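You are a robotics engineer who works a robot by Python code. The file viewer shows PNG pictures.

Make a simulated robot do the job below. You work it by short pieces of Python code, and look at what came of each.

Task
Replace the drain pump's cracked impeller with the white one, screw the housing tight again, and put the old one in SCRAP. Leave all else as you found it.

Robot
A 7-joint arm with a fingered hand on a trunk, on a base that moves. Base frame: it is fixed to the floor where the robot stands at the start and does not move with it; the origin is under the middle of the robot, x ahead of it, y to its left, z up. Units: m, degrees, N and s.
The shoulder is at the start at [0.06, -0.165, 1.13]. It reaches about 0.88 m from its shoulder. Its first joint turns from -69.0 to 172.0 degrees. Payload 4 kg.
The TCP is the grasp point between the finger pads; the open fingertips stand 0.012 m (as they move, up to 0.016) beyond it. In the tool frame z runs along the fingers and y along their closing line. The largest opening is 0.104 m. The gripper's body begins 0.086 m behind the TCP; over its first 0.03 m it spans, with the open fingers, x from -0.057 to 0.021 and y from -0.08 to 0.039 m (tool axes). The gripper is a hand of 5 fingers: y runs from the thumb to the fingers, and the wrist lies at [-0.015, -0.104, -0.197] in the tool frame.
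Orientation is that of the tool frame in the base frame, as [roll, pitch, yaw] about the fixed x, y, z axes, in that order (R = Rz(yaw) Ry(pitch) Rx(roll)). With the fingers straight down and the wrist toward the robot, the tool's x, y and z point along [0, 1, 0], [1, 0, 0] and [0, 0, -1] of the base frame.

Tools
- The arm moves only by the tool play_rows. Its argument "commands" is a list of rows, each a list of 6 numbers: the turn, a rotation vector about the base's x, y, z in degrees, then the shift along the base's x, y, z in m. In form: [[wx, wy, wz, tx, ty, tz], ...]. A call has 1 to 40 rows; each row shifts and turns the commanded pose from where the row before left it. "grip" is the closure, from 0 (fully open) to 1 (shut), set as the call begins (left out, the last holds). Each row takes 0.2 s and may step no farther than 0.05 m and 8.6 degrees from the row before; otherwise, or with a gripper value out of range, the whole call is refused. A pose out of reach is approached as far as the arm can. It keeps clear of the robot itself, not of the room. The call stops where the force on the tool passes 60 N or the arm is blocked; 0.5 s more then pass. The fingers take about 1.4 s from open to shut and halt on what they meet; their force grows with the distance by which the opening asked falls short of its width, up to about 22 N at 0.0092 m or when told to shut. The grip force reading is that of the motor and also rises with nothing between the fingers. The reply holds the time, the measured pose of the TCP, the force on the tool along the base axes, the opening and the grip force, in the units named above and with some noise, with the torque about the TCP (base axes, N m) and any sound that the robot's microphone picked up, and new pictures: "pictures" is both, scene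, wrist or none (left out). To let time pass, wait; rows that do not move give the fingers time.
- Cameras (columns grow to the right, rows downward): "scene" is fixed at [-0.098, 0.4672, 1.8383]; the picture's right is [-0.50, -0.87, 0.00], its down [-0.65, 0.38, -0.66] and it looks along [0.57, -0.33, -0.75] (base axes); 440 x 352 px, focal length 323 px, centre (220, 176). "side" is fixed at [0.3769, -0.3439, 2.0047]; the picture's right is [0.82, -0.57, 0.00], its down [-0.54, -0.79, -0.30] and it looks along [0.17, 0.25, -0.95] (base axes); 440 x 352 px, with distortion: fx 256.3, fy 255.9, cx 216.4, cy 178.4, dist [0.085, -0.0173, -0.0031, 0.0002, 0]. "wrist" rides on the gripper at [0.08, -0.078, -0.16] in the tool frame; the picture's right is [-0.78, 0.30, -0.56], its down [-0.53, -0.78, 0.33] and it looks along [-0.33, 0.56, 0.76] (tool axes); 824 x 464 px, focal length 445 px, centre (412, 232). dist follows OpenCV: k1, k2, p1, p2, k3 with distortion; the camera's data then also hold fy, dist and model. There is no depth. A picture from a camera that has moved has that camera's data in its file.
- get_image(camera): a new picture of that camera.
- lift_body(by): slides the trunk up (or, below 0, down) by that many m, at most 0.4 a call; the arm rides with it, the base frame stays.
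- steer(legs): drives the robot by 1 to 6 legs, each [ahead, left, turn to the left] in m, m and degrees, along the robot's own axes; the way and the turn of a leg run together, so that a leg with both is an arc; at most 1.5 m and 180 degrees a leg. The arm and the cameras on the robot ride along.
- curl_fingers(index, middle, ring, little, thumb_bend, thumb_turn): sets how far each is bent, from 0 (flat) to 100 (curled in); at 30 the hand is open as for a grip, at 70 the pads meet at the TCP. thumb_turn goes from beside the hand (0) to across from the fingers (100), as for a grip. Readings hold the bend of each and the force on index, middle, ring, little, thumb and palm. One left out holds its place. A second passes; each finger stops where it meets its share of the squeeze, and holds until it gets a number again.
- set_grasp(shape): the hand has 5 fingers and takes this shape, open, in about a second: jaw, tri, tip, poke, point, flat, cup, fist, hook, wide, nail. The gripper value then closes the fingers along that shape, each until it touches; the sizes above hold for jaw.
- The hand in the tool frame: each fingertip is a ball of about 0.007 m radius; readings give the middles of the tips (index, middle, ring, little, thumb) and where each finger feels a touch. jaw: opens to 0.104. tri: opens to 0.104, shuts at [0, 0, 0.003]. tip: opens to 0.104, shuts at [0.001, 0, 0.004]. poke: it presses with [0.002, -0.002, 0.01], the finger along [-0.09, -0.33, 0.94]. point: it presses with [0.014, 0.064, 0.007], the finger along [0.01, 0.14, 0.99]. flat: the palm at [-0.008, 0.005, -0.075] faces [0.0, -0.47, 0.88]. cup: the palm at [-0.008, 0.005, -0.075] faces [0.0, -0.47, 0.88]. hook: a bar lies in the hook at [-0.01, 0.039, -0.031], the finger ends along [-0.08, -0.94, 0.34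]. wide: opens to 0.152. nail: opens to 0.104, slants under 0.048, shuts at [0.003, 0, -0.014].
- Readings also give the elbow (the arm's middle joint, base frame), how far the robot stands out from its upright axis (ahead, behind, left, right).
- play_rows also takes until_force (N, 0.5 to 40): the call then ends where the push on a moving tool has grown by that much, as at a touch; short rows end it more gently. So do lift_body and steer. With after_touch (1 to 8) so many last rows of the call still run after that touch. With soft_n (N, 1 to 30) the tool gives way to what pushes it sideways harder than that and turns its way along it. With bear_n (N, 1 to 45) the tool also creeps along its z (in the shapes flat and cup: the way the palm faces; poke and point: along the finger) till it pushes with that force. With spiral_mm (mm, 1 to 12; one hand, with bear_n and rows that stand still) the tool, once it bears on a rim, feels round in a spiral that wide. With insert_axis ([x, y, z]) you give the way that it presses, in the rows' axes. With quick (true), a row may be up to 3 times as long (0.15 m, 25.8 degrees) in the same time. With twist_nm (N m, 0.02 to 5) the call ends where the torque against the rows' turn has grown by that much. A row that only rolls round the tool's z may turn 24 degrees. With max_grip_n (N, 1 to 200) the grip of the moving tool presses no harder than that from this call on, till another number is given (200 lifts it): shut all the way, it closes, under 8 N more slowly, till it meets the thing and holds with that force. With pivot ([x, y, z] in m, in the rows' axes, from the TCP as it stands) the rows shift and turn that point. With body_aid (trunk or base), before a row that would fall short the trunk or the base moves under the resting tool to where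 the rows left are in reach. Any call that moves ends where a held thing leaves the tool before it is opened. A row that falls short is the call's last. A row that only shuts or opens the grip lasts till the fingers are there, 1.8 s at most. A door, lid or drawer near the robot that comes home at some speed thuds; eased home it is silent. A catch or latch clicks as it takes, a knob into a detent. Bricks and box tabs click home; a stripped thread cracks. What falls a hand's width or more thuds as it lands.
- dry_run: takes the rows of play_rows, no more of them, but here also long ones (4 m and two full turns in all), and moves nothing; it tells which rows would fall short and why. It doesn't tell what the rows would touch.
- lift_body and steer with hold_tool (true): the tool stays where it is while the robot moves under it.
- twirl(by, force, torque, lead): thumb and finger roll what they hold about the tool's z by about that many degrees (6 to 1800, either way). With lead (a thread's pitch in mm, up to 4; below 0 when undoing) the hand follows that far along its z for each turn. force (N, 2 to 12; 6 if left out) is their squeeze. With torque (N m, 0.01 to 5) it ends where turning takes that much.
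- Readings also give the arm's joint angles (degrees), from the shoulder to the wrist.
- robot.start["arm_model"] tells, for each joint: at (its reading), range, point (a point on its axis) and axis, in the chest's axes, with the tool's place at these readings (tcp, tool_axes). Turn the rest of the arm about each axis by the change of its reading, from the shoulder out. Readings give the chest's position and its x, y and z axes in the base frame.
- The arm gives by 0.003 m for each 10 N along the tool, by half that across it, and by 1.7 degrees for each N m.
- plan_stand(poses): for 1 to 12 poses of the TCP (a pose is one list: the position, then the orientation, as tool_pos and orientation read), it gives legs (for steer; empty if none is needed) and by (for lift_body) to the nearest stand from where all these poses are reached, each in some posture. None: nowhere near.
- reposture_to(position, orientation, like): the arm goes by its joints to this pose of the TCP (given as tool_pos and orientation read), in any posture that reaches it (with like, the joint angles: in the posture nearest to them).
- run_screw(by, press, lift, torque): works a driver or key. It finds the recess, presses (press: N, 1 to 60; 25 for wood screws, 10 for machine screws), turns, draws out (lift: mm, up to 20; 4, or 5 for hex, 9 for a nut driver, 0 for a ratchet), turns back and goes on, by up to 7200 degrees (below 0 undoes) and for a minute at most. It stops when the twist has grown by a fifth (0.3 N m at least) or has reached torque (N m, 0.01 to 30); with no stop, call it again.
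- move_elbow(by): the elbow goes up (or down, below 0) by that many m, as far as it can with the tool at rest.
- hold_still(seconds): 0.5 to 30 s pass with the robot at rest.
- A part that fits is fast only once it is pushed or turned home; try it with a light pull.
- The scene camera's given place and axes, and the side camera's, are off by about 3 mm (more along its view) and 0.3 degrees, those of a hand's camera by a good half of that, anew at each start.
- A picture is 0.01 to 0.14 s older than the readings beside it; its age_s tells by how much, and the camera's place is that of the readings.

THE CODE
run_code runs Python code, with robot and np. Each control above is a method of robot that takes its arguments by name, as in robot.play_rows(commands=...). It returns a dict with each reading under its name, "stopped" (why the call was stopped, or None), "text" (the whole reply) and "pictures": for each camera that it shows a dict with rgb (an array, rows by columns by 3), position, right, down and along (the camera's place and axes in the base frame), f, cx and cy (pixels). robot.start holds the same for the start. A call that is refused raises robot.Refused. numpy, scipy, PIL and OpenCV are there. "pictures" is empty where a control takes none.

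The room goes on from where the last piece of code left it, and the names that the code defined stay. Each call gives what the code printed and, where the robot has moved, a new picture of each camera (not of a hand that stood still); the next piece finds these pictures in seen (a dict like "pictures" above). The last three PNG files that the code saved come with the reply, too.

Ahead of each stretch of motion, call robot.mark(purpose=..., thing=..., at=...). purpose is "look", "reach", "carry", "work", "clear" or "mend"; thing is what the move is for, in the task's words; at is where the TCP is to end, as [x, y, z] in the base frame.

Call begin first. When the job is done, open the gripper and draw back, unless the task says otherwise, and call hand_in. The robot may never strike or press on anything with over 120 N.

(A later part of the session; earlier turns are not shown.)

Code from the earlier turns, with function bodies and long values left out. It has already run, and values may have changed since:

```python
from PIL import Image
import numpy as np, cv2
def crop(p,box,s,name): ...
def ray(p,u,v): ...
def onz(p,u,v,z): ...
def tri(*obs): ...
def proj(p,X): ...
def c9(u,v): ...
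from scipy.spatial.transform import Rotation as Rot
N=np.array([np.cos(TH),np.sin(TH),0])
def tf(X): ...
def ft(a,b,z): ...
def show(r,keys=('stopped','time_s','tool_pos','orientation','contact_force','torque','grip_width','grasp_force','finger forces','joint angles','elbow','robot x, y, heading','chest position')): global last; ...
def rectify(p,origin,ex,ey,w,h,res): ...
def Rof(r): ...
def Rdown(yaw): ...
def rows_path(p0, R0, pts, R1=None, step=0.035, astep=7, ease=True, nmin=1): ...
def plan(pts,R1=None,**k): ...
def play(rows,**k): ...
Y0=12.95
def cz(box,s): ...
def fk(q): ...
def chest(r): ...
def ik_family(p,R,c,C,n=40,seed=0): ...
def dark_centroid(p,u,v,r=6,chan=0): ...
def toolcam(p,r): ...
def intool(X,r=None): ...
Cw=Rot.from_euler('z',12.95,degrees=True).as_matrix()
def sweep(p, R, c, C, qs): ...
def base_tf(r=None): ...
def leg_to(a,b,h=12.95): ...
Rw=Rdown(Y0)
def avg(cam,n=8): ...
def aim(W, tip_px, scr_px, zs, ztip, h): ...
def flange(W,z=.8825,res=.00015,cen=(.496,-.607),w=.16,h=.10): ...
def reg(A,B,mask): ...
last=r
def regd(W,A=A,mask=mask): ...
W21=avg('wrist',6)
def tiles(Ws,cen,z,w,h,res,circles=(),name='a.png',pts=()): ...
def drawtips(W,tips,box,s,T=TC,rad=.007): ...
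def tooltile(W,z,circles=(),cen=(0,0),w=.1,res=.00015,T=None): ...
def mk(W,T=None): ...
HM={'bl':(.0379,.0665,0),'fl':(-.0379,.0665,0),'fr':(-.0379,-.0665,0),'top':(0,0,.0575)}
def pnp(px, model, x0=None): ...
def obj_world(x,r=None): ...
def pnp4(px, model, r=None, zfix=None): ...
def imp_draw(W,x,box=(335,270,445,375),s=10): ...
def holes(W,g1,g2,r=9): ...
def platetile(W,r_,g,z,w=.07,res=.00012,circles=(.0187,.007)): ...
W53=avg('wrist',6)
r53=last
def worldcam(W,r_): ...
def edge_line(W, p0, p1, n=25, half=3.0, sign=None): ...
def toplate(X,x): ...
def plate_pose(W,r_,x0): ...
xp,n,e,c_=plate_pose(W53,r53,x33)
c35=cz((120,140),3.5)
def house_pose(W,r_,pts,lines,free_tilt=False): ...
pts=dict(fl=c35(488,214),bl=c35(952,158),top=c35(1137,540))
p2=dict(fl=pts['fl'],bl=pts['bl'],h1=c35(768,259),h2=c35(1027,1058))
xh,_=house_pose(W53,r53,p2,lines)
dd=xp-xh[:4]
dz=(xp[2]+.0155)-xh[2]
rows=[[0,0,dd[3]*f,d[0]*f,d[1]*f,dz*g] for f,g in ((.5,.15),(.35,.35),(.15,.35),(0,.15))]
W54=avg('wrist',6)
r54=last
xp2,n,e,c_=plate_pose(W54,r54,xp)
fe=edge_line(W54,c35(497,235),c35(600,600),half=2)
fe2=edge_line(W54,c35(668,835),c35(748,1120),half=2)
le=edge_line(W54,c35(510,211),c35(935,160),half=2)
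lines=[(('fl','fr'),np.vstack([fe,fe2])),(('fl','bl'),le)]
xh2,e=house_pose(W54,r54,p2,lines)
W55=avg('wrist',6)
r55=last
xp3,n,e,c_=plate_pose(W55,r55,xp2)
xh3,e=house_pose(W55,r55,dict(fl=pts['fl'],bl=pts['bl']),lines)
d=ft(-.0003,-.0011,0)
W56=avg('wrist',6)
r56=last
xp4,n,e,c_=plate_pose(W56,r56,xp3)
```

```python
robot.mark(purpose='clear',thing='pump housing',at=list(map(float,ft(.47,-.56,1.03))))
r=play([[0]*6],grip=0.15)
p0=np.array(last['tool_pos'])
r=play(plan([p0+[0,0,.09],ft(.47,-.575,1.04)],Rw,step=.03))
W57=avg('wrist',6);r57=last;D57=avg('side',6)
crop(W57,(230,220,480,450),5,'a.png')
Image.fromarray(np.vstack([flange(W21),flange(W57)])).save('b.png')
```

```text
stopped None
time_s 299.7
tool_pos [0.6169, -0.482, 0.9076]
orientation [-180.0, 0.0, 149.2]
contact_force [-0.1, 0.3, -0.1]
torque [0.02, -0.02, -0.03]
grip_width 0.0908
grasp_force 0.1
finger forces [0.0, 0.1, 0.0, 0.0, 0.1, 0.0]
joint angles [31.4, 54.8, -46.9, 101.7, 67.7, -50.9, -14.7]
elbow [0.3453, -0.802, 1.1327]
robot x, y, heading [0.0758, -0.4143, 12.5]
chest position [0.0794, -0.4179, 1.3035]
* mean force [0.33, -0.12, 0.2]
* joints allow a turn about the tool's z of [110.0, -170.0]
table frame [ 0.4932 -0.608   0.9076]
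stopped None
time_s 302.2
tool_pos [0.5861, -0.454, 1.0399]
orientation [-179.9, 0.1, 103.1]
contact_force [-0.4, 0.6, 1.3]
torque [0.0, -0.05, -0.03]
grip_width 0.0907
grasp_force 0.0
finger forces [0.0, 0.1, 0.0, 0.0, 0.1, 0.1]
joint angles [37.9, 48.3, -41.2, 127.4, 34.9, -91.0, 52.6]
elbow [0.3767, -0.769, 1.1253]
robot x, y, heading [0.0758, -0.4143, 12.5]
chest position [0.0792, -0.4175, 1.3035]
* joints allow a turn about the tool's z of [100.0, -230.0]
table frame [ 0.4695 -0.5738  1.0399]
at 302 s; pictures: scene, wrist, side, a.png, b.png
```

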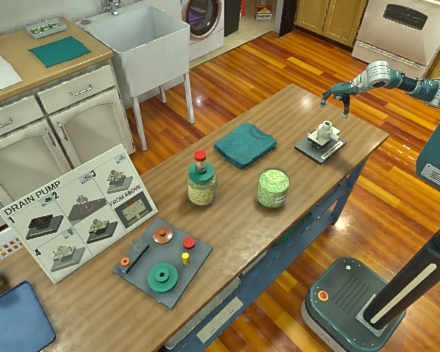

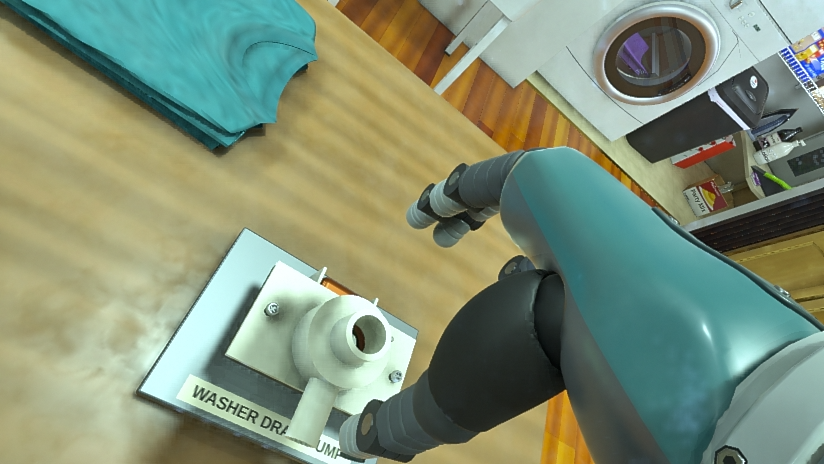

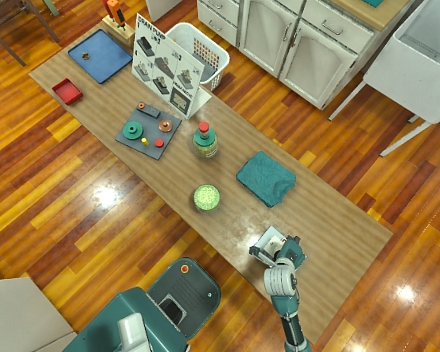

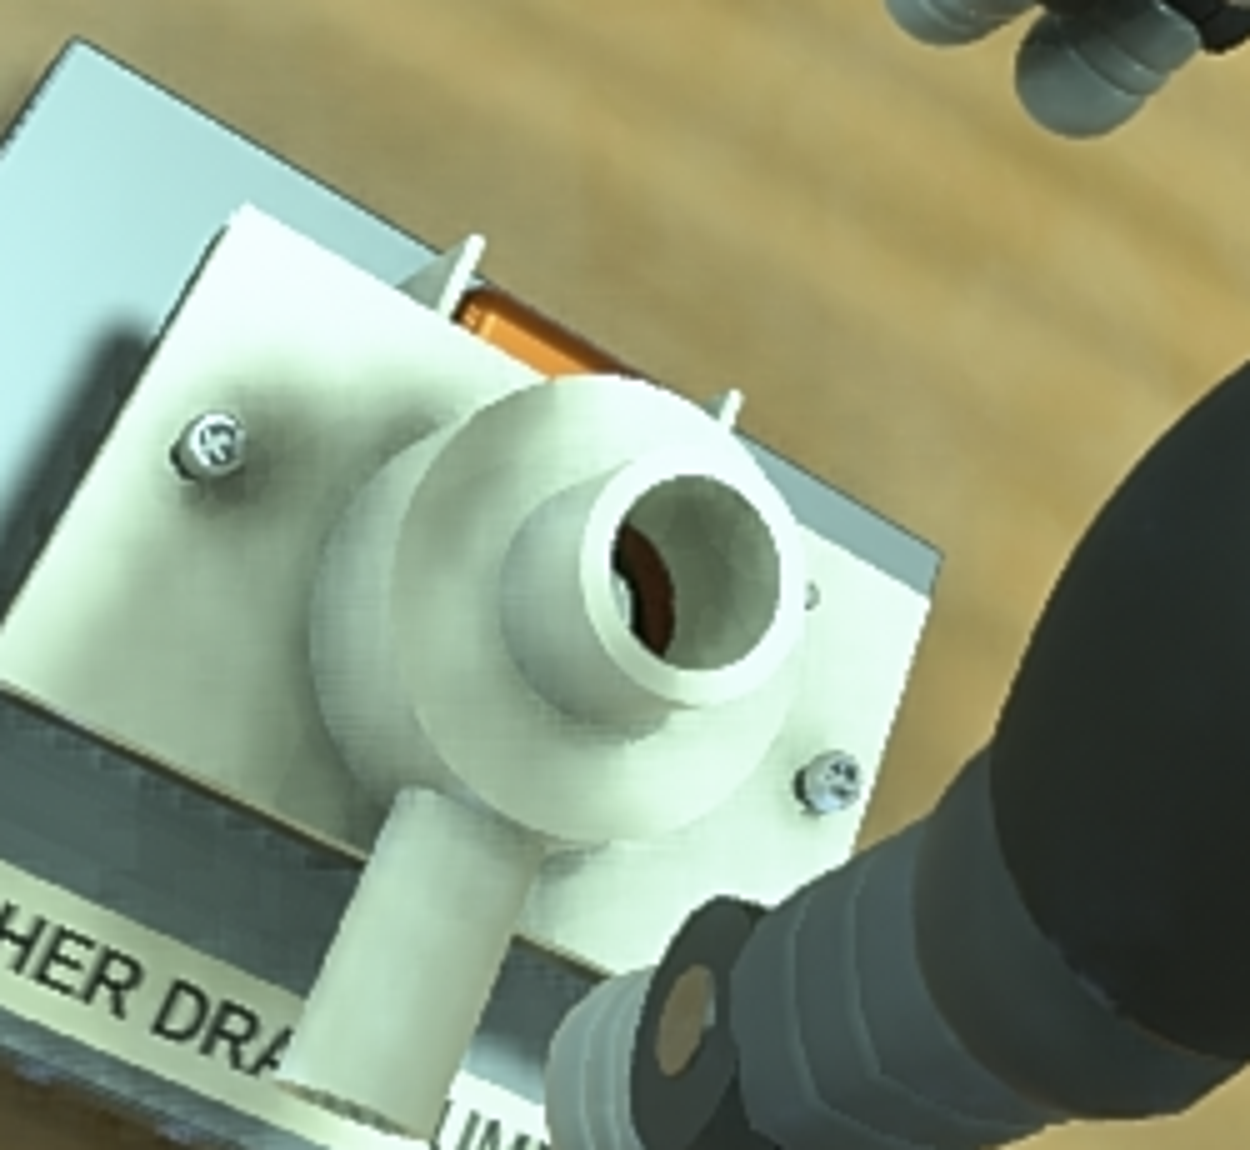

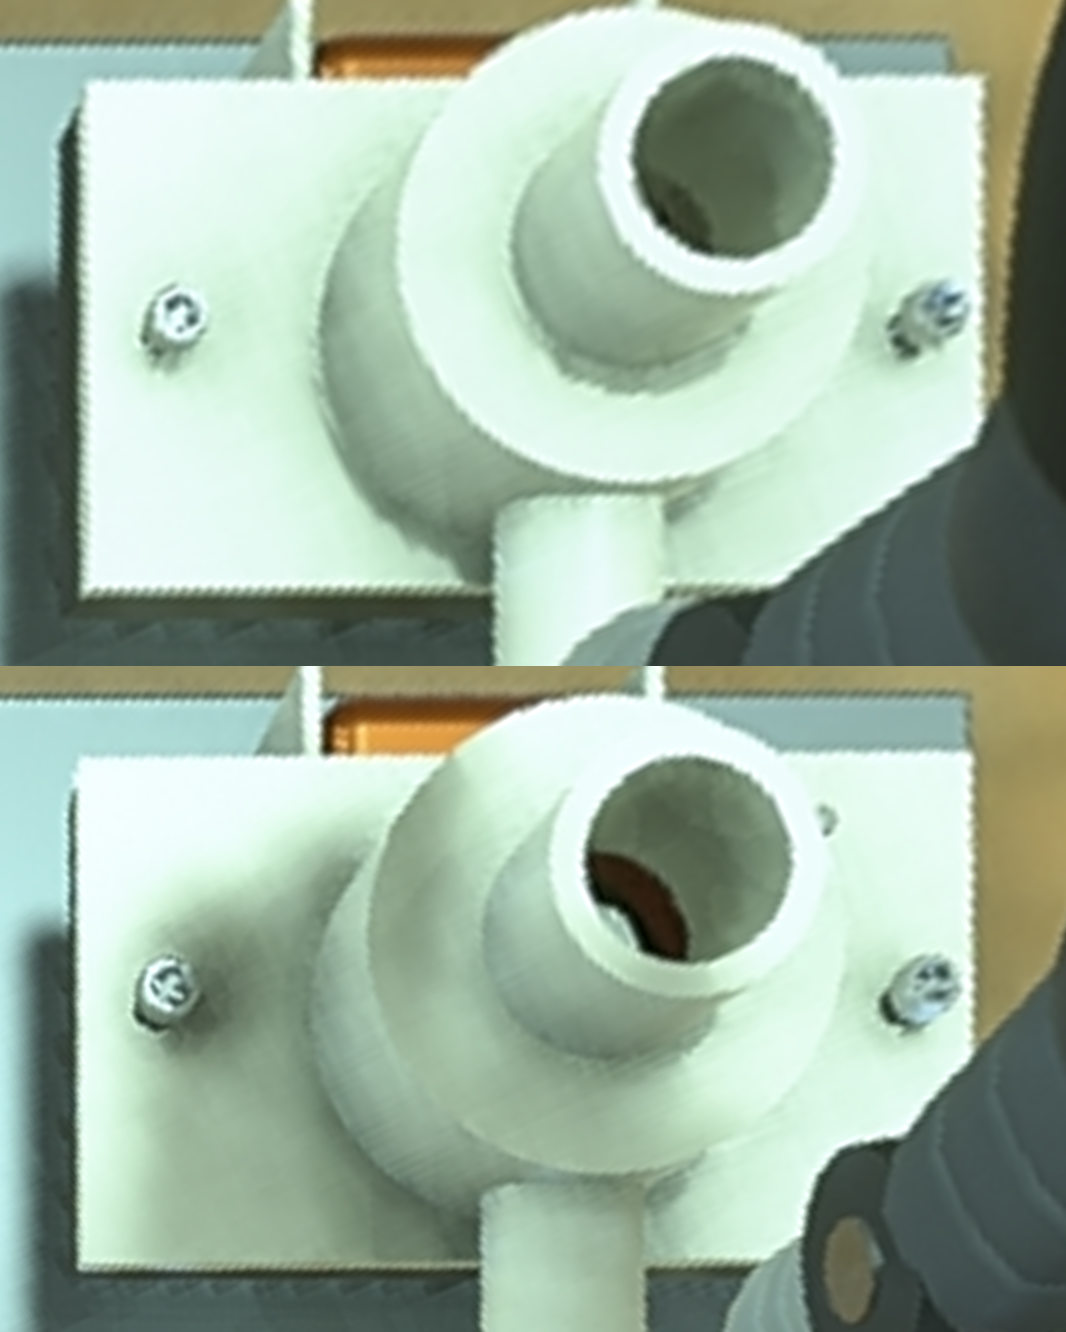

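```python
PT_=np.array([.014,.064,.007])
def Rpoke(th,yaw=Y0+1): return Rot.from_rotvec(-th*Rot.from_euler('z',yaw,degrees=True).apply([0,1,0]),degrees=True)*Rdown(yaw)
for th in (25,35,45):
    p=ft(.81,.756,.91)-Rpoke(th).apply(PT_)
    print(th,tf(p))
    for o in sweep(p,Rpoke(th),ft(.04,.92,1.30),Cw,np.array([50,20,-45,70,40,-40,20.])): print('   ',*o)
robot.mark(purpose='reach',thing='electric screwdriver: its direction bar',at=list(map(float,ft(.81,.756,.91)-Rpoke(35).apply(PT_))))
leg=leg_to(0.035,0.90);print(leg)
r=robot.steer(legs=[leg]);show(r);print(base_tf())
W58=avg('wrist',6);r58=last
```

```text
25 [0.7493 0.7409 0.8893]
    [ 23.   5.   0.  75.   8. -36.  -4.] [0.25 0.73 1.  ] 0.0
    [ 26.  18. -20.  75.   5. -35.  22.] [0.26 0.66 1.02] 0.0
    [ 33.  29. -40.  75.   2. -34.  46.] [0.28 0.6  1.05] 0.0
    [ 42.  36. -60.  75.  -1. -33.  66.] [0.3  0.57 1.1 ] 0.0
    [ 54.  39. -80.  75.  -3. -34.  85.] [0.32 0.56 1.14] 0.0
35 [0.7538 0.741  0.879 ]
    [ 20.   4.   0.  72.  11. -20.  -7.] [0.23 0.73 0.99] 0.0
    [ 22.  18. -20.  72. -10. -20.  35.] [0.24 0.66 1.01] 0.0
    [ 29.  28. -40.  72. -24. -24.  68.] [0.26 0.61 1.04] 0.0
    [ 38.  35. -60.  72. -29. -29.  91.] [0.29 0.58 1.08] 0.0
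    [ 49.  38. -80.  72. -30. -34. 107.] [0.31 0.56 1.12] 0.0
45 [0.76   0.7411 0.8697]
    [ 19.   4.   0.  65.  55.  -4. -51.] [0.23 0.73 0.99] 0.0
    [ 21.  16. -20.  65. -71.  -9.  94.] [0.24 0.67 1.  ] 0.0
    [ 27.  25. -40.  65. -68. -20. 110.] [0.26 0.62 1.03] 0.0
    [ 36.  31. -60.  65. -62. -30. 120.] [0.28 0.6  1.06] 0.0
    [ 46.  34. -80.  65. -55. -38. 129.] [0.31 0.58 1.1 ] 0.0
[0.04878583085927796, 1.3209512912318353, 0.4499999999999993]
stopped None
time_s 308.6
tool_pos [0.3264, 0.8563, 1.0404]
orientation [-179.9, 0.1, 105.5]
contact_force [-0.4, 0.0, 0.1]
torque [-0.02, -0.01, 0.01]
grip_width 0.0907
grasp_force 0.1
finger forces [0.1, 0.1, 0.0, 0.1, 0.1, 0.1]
joint angles [37.7, 48.5, -41.1, 127.4, 35.0, -90.8, 52.5]
elbow [0.1294, 0.5315, 1.1252]
robot x, y, heading [-0.18, 0.8727, 14.7]
chest position [-0.1803, 0.8722, 1.304]
table frame [0.51   0.7614 1.0404]
(np.float64(0.020150775049288857), np.float64(0.8908418693937287), 14.7)
at 309 s; pictures: scene, wrist, side
```

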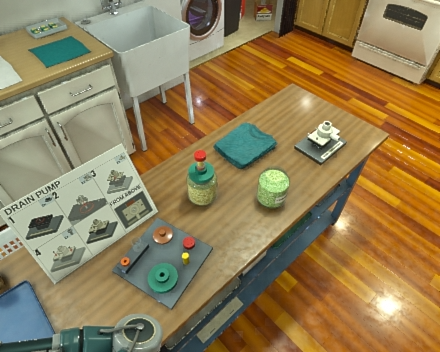

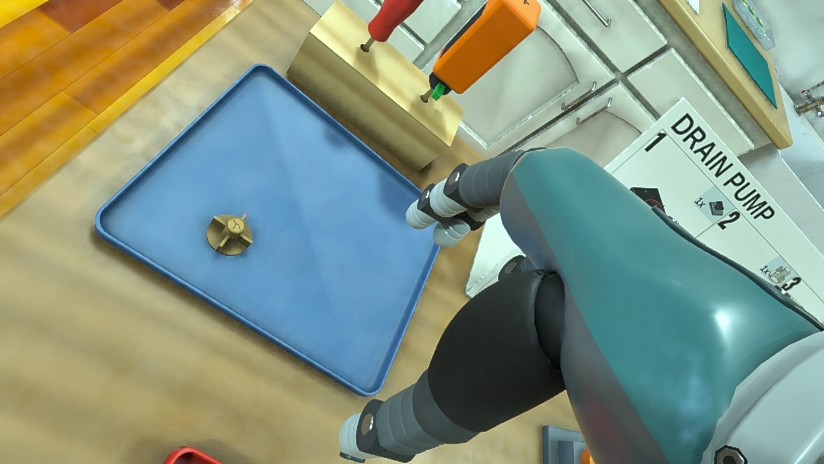

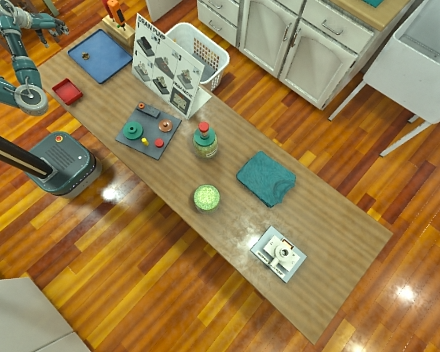

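```python
crop(W58,(405,60,475,120),16,'a.png')
r=robot.set_grasp(shape='point');print(r['fingertips'],r['bend'])
r=robot.lift_body(by=-0.055);show(r);print(r['fingertips'])
RP=Rpoke(30)
tipb=np.array(r['fingertips'][0])
tg=ft(.780,.756,.911)-RP.apply(tipb)
rows=plan([tg],RP,step=.035)
print(robot.dry_run(commands=rows)['text'])
r=play(rows);print(r['fingertips'])
W59=avg('wrist',6);r59=last;D59=avg('side',6)
crop(W59,(340,110,500,250),7,'b.png')
```

```text
[[0.0145, 0.0664, -0.0025], [-0.0104, -0.0089, -0.0523], [-0.0248, -0.0104, -0.0571], [-0.0383, -0.0106, -0.0626], [0.0197, 0.0335, -0.0255]] [26.0, 96.0, 96.0, 97.0, 96.0, 58.0]
stopped None
time_s 311.5
tool_pos [0.3265, 0.8554, 0.9872]
orientation [-179.9, 0.1, 105.6]
contact_force [0.3, -0.3, 0.4]
torque [-0.04, 0.0, -0.01]
grip_width 0.0
grasp_force 0.0
finger forces [0.0, 0.0, 0.0, 0.0, 0.0, 0.0]
joint angles [37.8, 48.4, -41.3, 127.5, 34.9, -90.9, 52.6]
elbow [0.1299, 0.5301, 1.0725]
robot x, y, heading [-0.1799, 0.8724, 14.7]
chest position [-0.1803, 0.8712, 1.2492]
table frame [0.5099 0.7605 0.9872]
[[0.0143, 0.063, 0.0], [-0.0103, -0.0069, -0.058], [-0.0256, -0.0089, -0.0626], [-0.0367, -0.0091, -0.0669], [0.0185, 0.0315, -0.0262]]
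every row is in reach
fingertips at the last pose, as now bent (base frame): [[0.591, 0.912, 0.909], [0.51, 0.867, 0.924], [0.509, 0.851, 0.927], [0.51, 0.839, 0.931], [0.55, 0.906, 0.916]]
stopped None
time_s 313.8
tool_pos [0.5414, 0.8842, 0.8768]
orientation [149.9, 0.0, 104.0]
contact_force [-0.2, -0.3, -0.9]
torque [0.01, -0.03, -0.02]
grip_width 0.0
grasp_force 0.0
finger forces [0.1, 0.1, 0.0, 0.0, 0.0, 0.1]
joint angles [32.1, 32.3, -42.2, 84.0, -6.5, -38.5, 56.4]
elbow [0.1259, 0.6064, 1.0074]
robot x, y, heading [-0.1799, 0.8724, 14.7]
chest position [-0.1805, 0.8712, 1.2489]
* joints allow a turn about the tool's z of [180.0, -40.0]
table frame [0.7258 0.7404 0.8768]
[[0.0143, 0.063, 0.0], [-0.0103, -0.0069, -0.058], [-0.0256, -0.0089, -0.0626], [-0.037, -0.0098, -0.0668], [0.0185, 0.0315, -0.0262]]
at 314 s; pictures: scene, wrist, side, a.png, b.png
```

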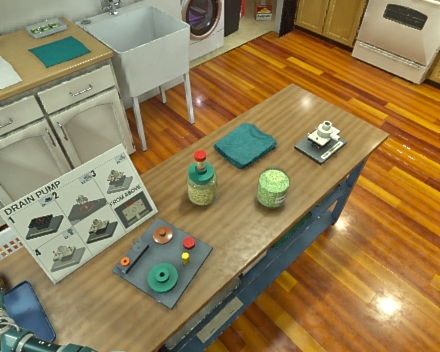

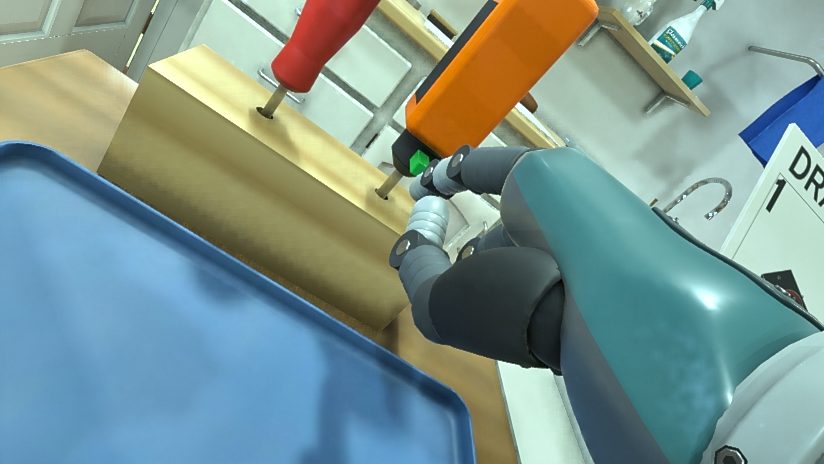

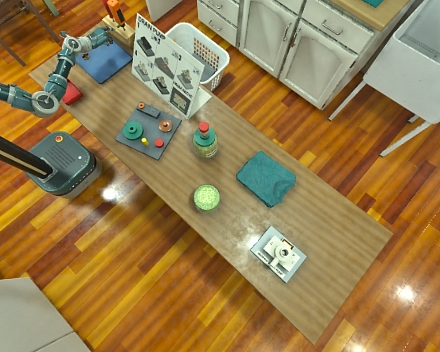

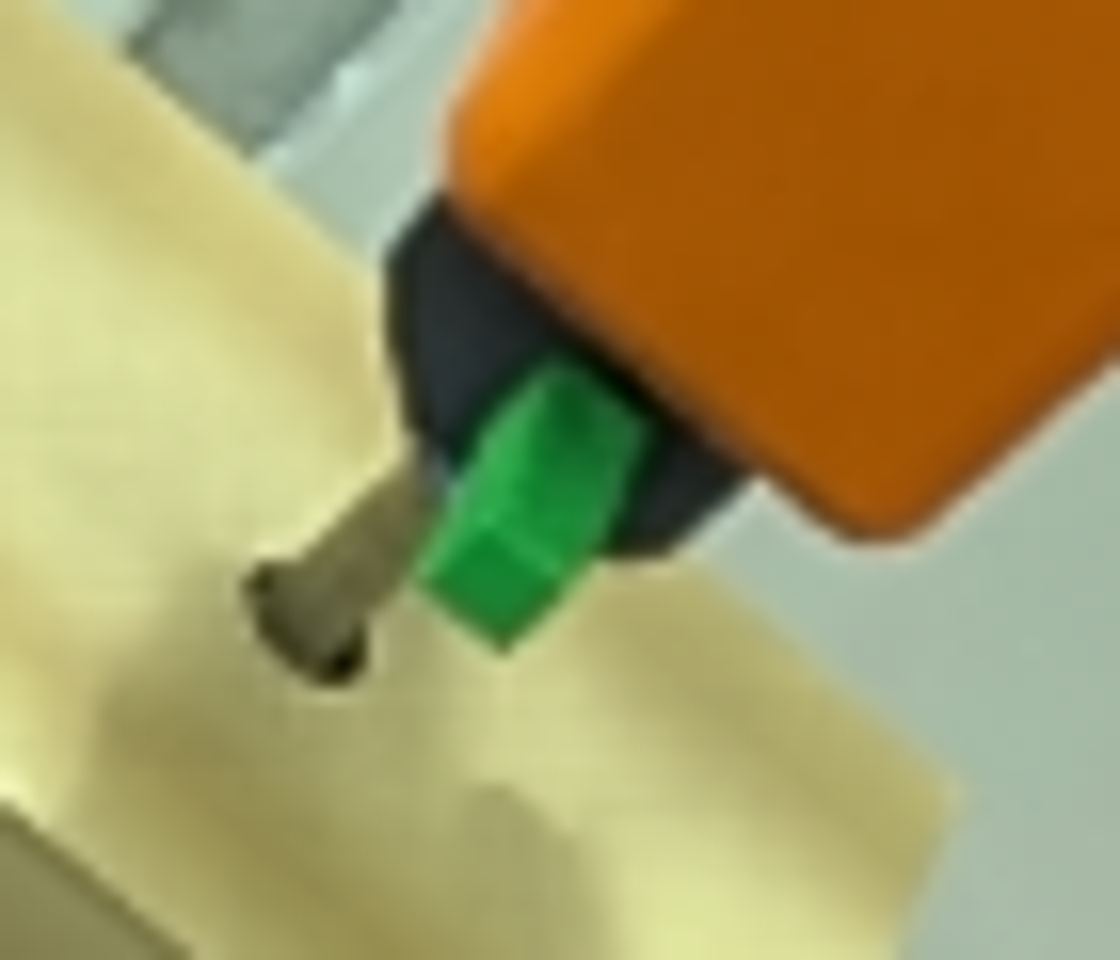

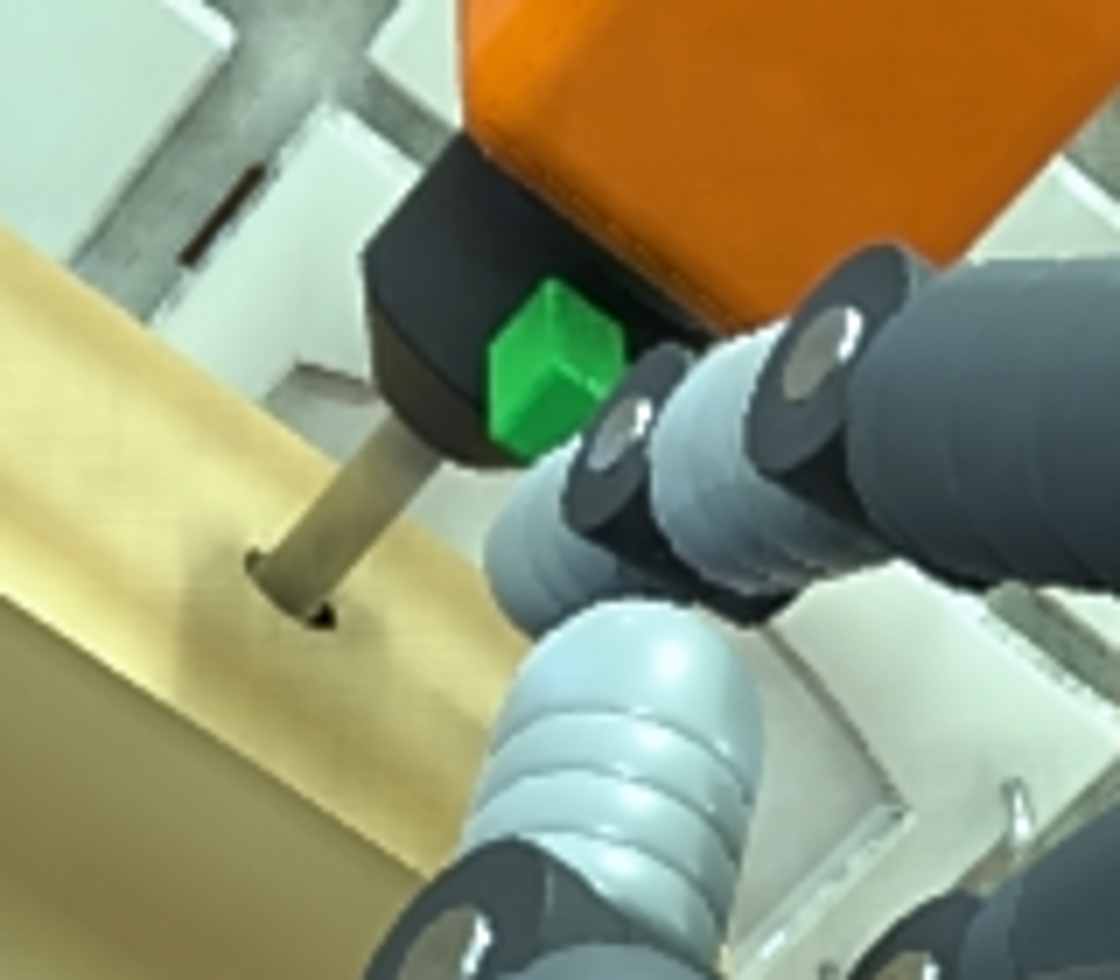

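```python
T58=worldcam(W58,r58);T59=worldcam(W59,r59)
X,e=tri((T58,435.75,96.75),(T59,418.3,168.9));print(tf(X),e)
X2,e=tri((W58,435.75,96.75),(W59,418.3,168.9));print(tf(X2),e)
Hh,e=tri((T58,405+305/16,60+625/16),(T59,340+290/7,110+590/7));print('hole',tf(Hh),e)
tipw=np.array(last['tool_pos'])+Rof(last).apply(last['fingertips'][0]);print('tip',tf(tipw),proj(T59,tipw))
for a_ in (.803,.808,.813):
    o,d=ray(T59,418.3,168.9);o=tf(o);d=tf(d);print(o+d*(a_-o[0])/d[0])
o,d=ray(T59,421.4,189.3);o=tf(o);d=tf(d);print('tip seen',o+d*(tf(tipw)[0]-o[0])/d[0])
Image.fromarray(drawtips(W59,[last['fingertips'][0]],(380,140,460,220),12)).save('a.png')
```

```text
[0.8046 0.7569 0.9096] [0.0, 0.0]
[0.8053 0.7561 0.9097] [0.0015, 0.0015]
hole [0.8344 0.7569 0.8731] [0.0007, 0.0007]
tip [0.78   0.7557 0.9084] [419.6187 190.4309]
[0.803  0.7573 0.9101]
[0.808  0.756  0.9086]
[0.813  0.7546 0.9072]
tip seen [0.78   0.7554 0.9094]
at 314 s; pictures: a.png
```

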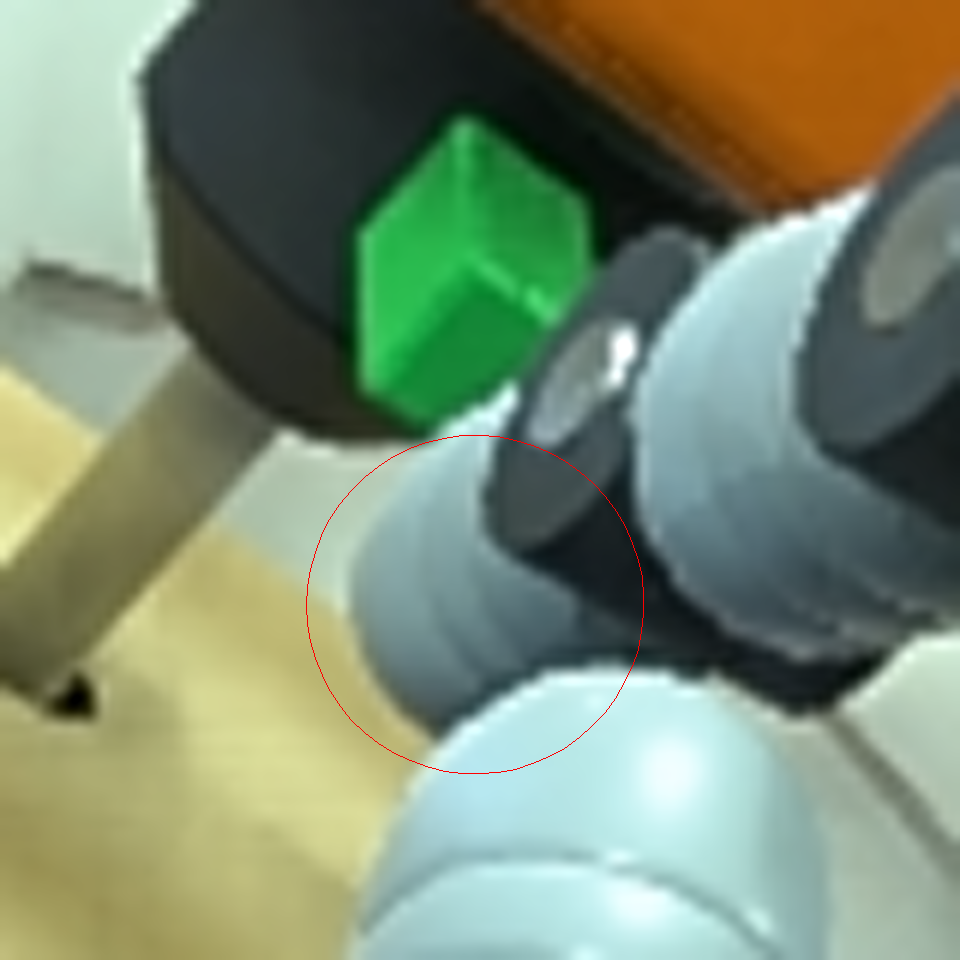

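```python
robot.mark(purpose='work',thing='electric screwdriver: push its direction bar over to tighten',at=list(map(float,np.array(last['tool_pos'])+.03*N)))
rows=[[0,0,0,*ft(.005,.0005,-.0002)]]*2+[[0,0,0,*ft(.005,0,0)]]+[[0,0,0,*ft(.0025,0,0)]]*9
r=play(rows,until_force=6);print(r['text'])
print(tf(np.array(last['tool_pos'])+Rof(last).apply(last['fingertips'][0])))
W60=avg('wrist',6);r60=last;D60=avg('side',6)
crop(W60,(340,110,500,250),7,'b.png');crop(D60,(80,0,150,60),15,'c.png')
```

```text
stopped None
time_s 316.7
tool_pos [0.5765, 0.8937, 0.8751]
orientation [149.7, 0.0, 104.0]
contact_force [-3.1, -1.9, 0.4]
torque [0.04, -0.09, -0.01]
grip_width 0.0961
grasp_force 0.1
finger forces [3.3, 0.0, 0.0, 0.0, 0.0, 0.1]
joint angles [37.2, 28.5, -43.0, 74.1, -5.0, -34.3, 54.3]
elbow [0.1447, 0.6308, 1.0127]
robot x, y, heading [-0.1799, 0.8723, 14.7]
chest position [-0.1814, 0.8707, 1.2476]
* touch [[0.0119, 0.0649, 0.0045], None, None, None, None]
* joints allow a turn about the tool's z of [130.0, -40.0]
* heard click
table frame [0.7621 0.7418 0.8751]
time_s: 316.7
tool_pos: [0.5765, 0.8937, 0.8751]
orientation: [149.7, 0.0, 104.0]
contact_force: [-3.1, -1.9, 0.4]
torque: [0.04, -0.09, -0.01]
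grip_width: 0.0961
grasp_force: 0.1
shape: point
bend: [32.0, 100.0, 100.0, 100.0, 99.0, 87.0]
finger forces: [3.3, 0.0, 0.0, 0.0, 0.0, 0.1]
fingertips: [[0.0136, 0.0596, 0.0013], [-0.0103, -0.0069, -0.058], [-0.0256, -0.0089, -0.0626], [-0.037, -0.0098, -0.0668], [0.0185, 0.0315, -0.0262]]
touch: [[0.0119, 0.0649, 0.0045], -, -, -, -]
joint angles: [37.2, 28.5, -43.0, 74.1, -5.0, -34.3, 54.3]
elbow: [0.1447, 0.6308, 1.0127]
joints allow a turn about the tool's z of: [130.0, -40.0]
trunk travel left (down, up): [-0.743, 0.167]
robot x, y, heading: [-0.1799, 0.8723, 14.7]
stands out: [0.802, 0.24, 0.24, 0.398]
chest position: [-0.1814, 0.8707, 1.2476]
chest axes: [[0.9668, 0.2554, -0.0021], [-0.2554, 0.9668, 0.0025], [0.0027, -0.0019, 1.0]]
heard: click
[0.814  0.7563 0.904 ]
at 318 s; pictures: scene, wrist, side, b.png, c.png
```

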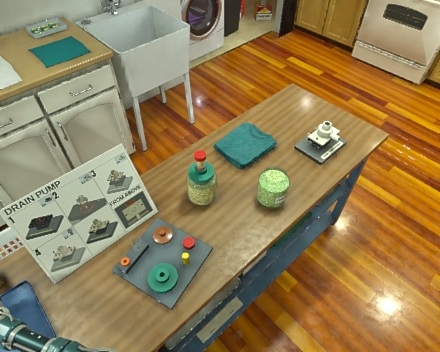

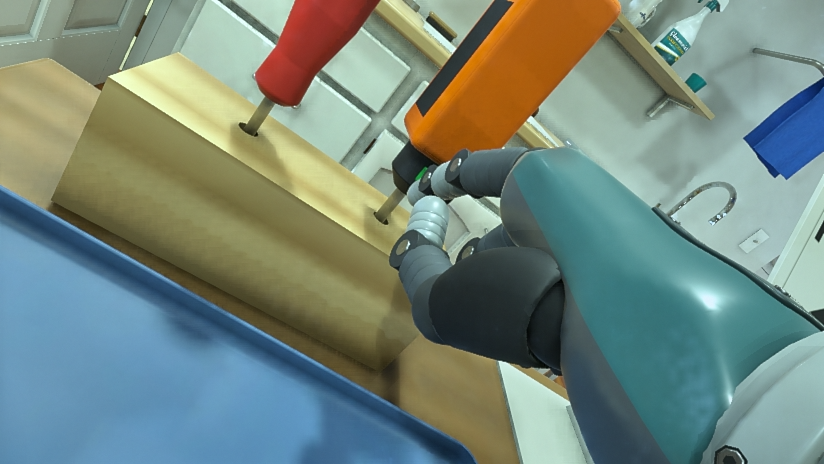

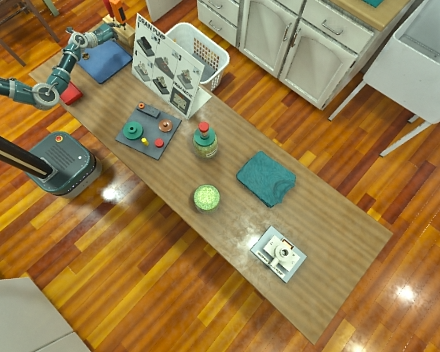

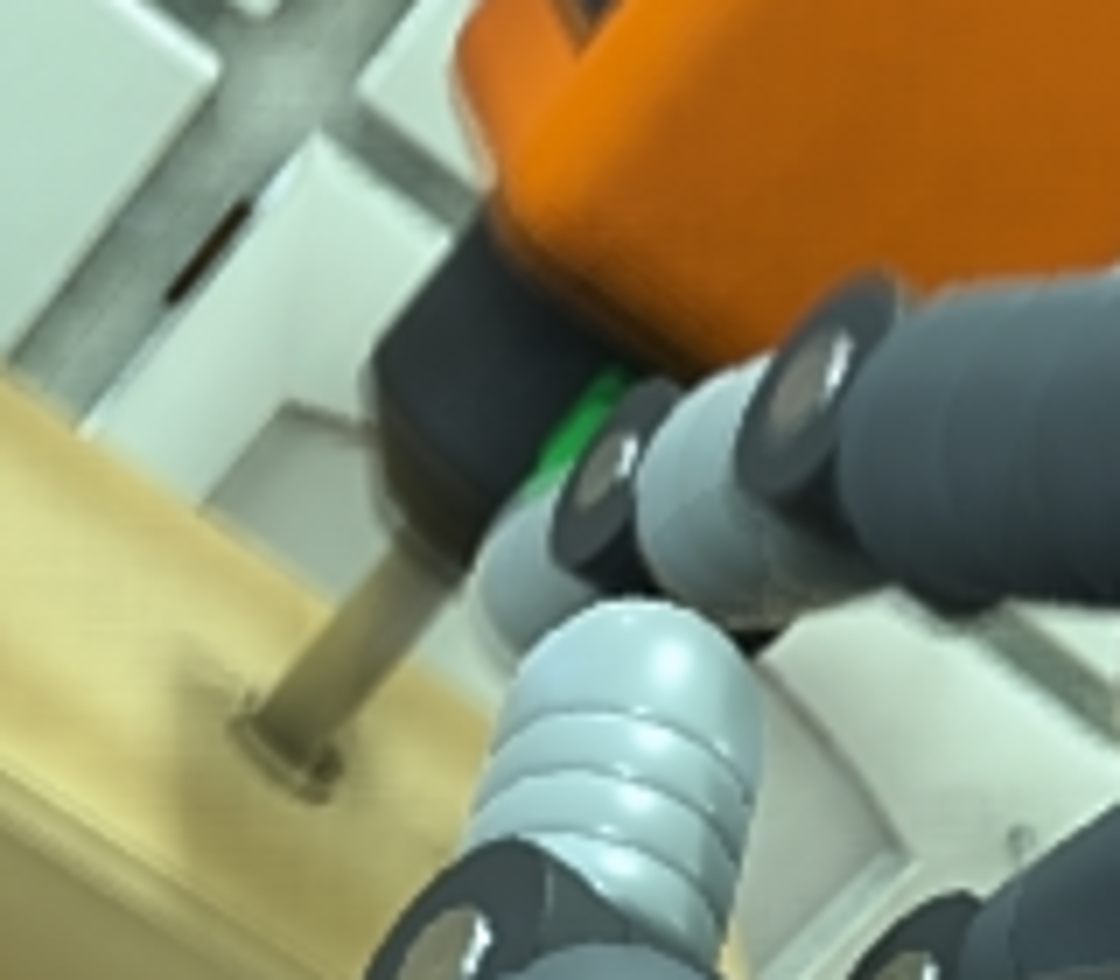

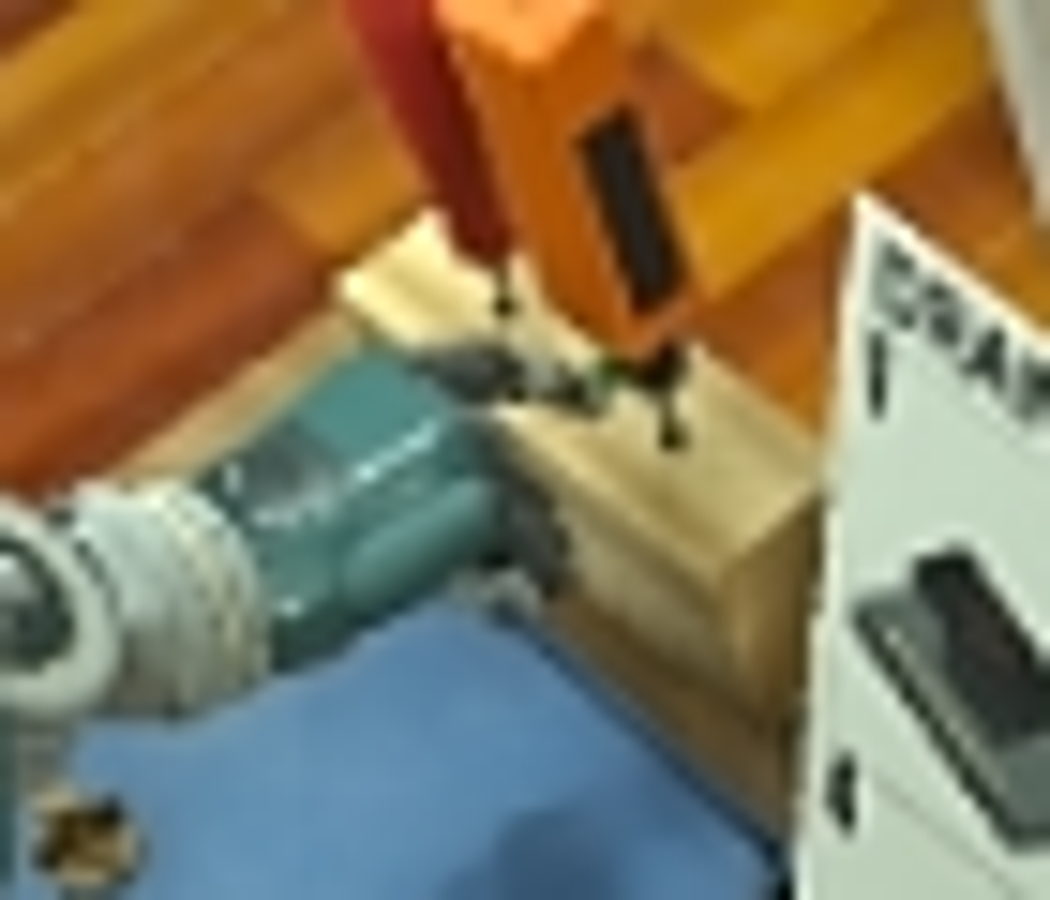

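```python
robot.mark(purpose='clear',thing='electric screwdriver: direction bar',at=list(map(float,np.array(last['tool_pos'])-.035*N)))
rows=[[0,0,0,*ft(-.002,0,0)]]*5+[[0,0,0,*ft(-.004,0,0)]]+[[0,0,0,*ft(-.008,0,0)]]*2+[[0,0,0,*ft(-.005,0,0)]]
r=play(rows)
W61=avg('wrist',6);r61=last;D61=avg('side',6)
crop(W61,(340,110,500,250),7,'b.png');crop(D61,(80,0,150,60),15,'c.png')
Image.fromarray(np.vstack([W59['rgb'][:380,60:660],W61['rgb'][:380,60:660]])).resize((1200,1520),Image.BICUBIC).save('a.png')
```

```text
stopped None
time_s 319.7
tool_pos [0.5434, 0.8876, 0.8768]
orientation [149.7, 0.0, 104.1]
contact_force [0.0, -0.1, 0.5]
torque [-0.03, 0.03, 0.02]
grip_width 0.0961
grasp_force 0.1
finger forces [0.1, 0.0, 0.1, 0.0, 0.0, 0.0]
joint angles [32.7, 32.0, -42.7, 83.3, -6.7, -38.4, 56.8]
elbow [0.1271, 0.6093, 1.0072]
robot x, y, heading [-0.1799, 0.8724, 14.7]
chest position [-0.1798, 0.871, 1.2479]
* joints allow a turn about the tool's z of [170.0, -40.0]
table frame [0.7285 0.7432 0.8768]
at 320 s; pictures: scene, wrist, side, b.png, c.png, a.png
```

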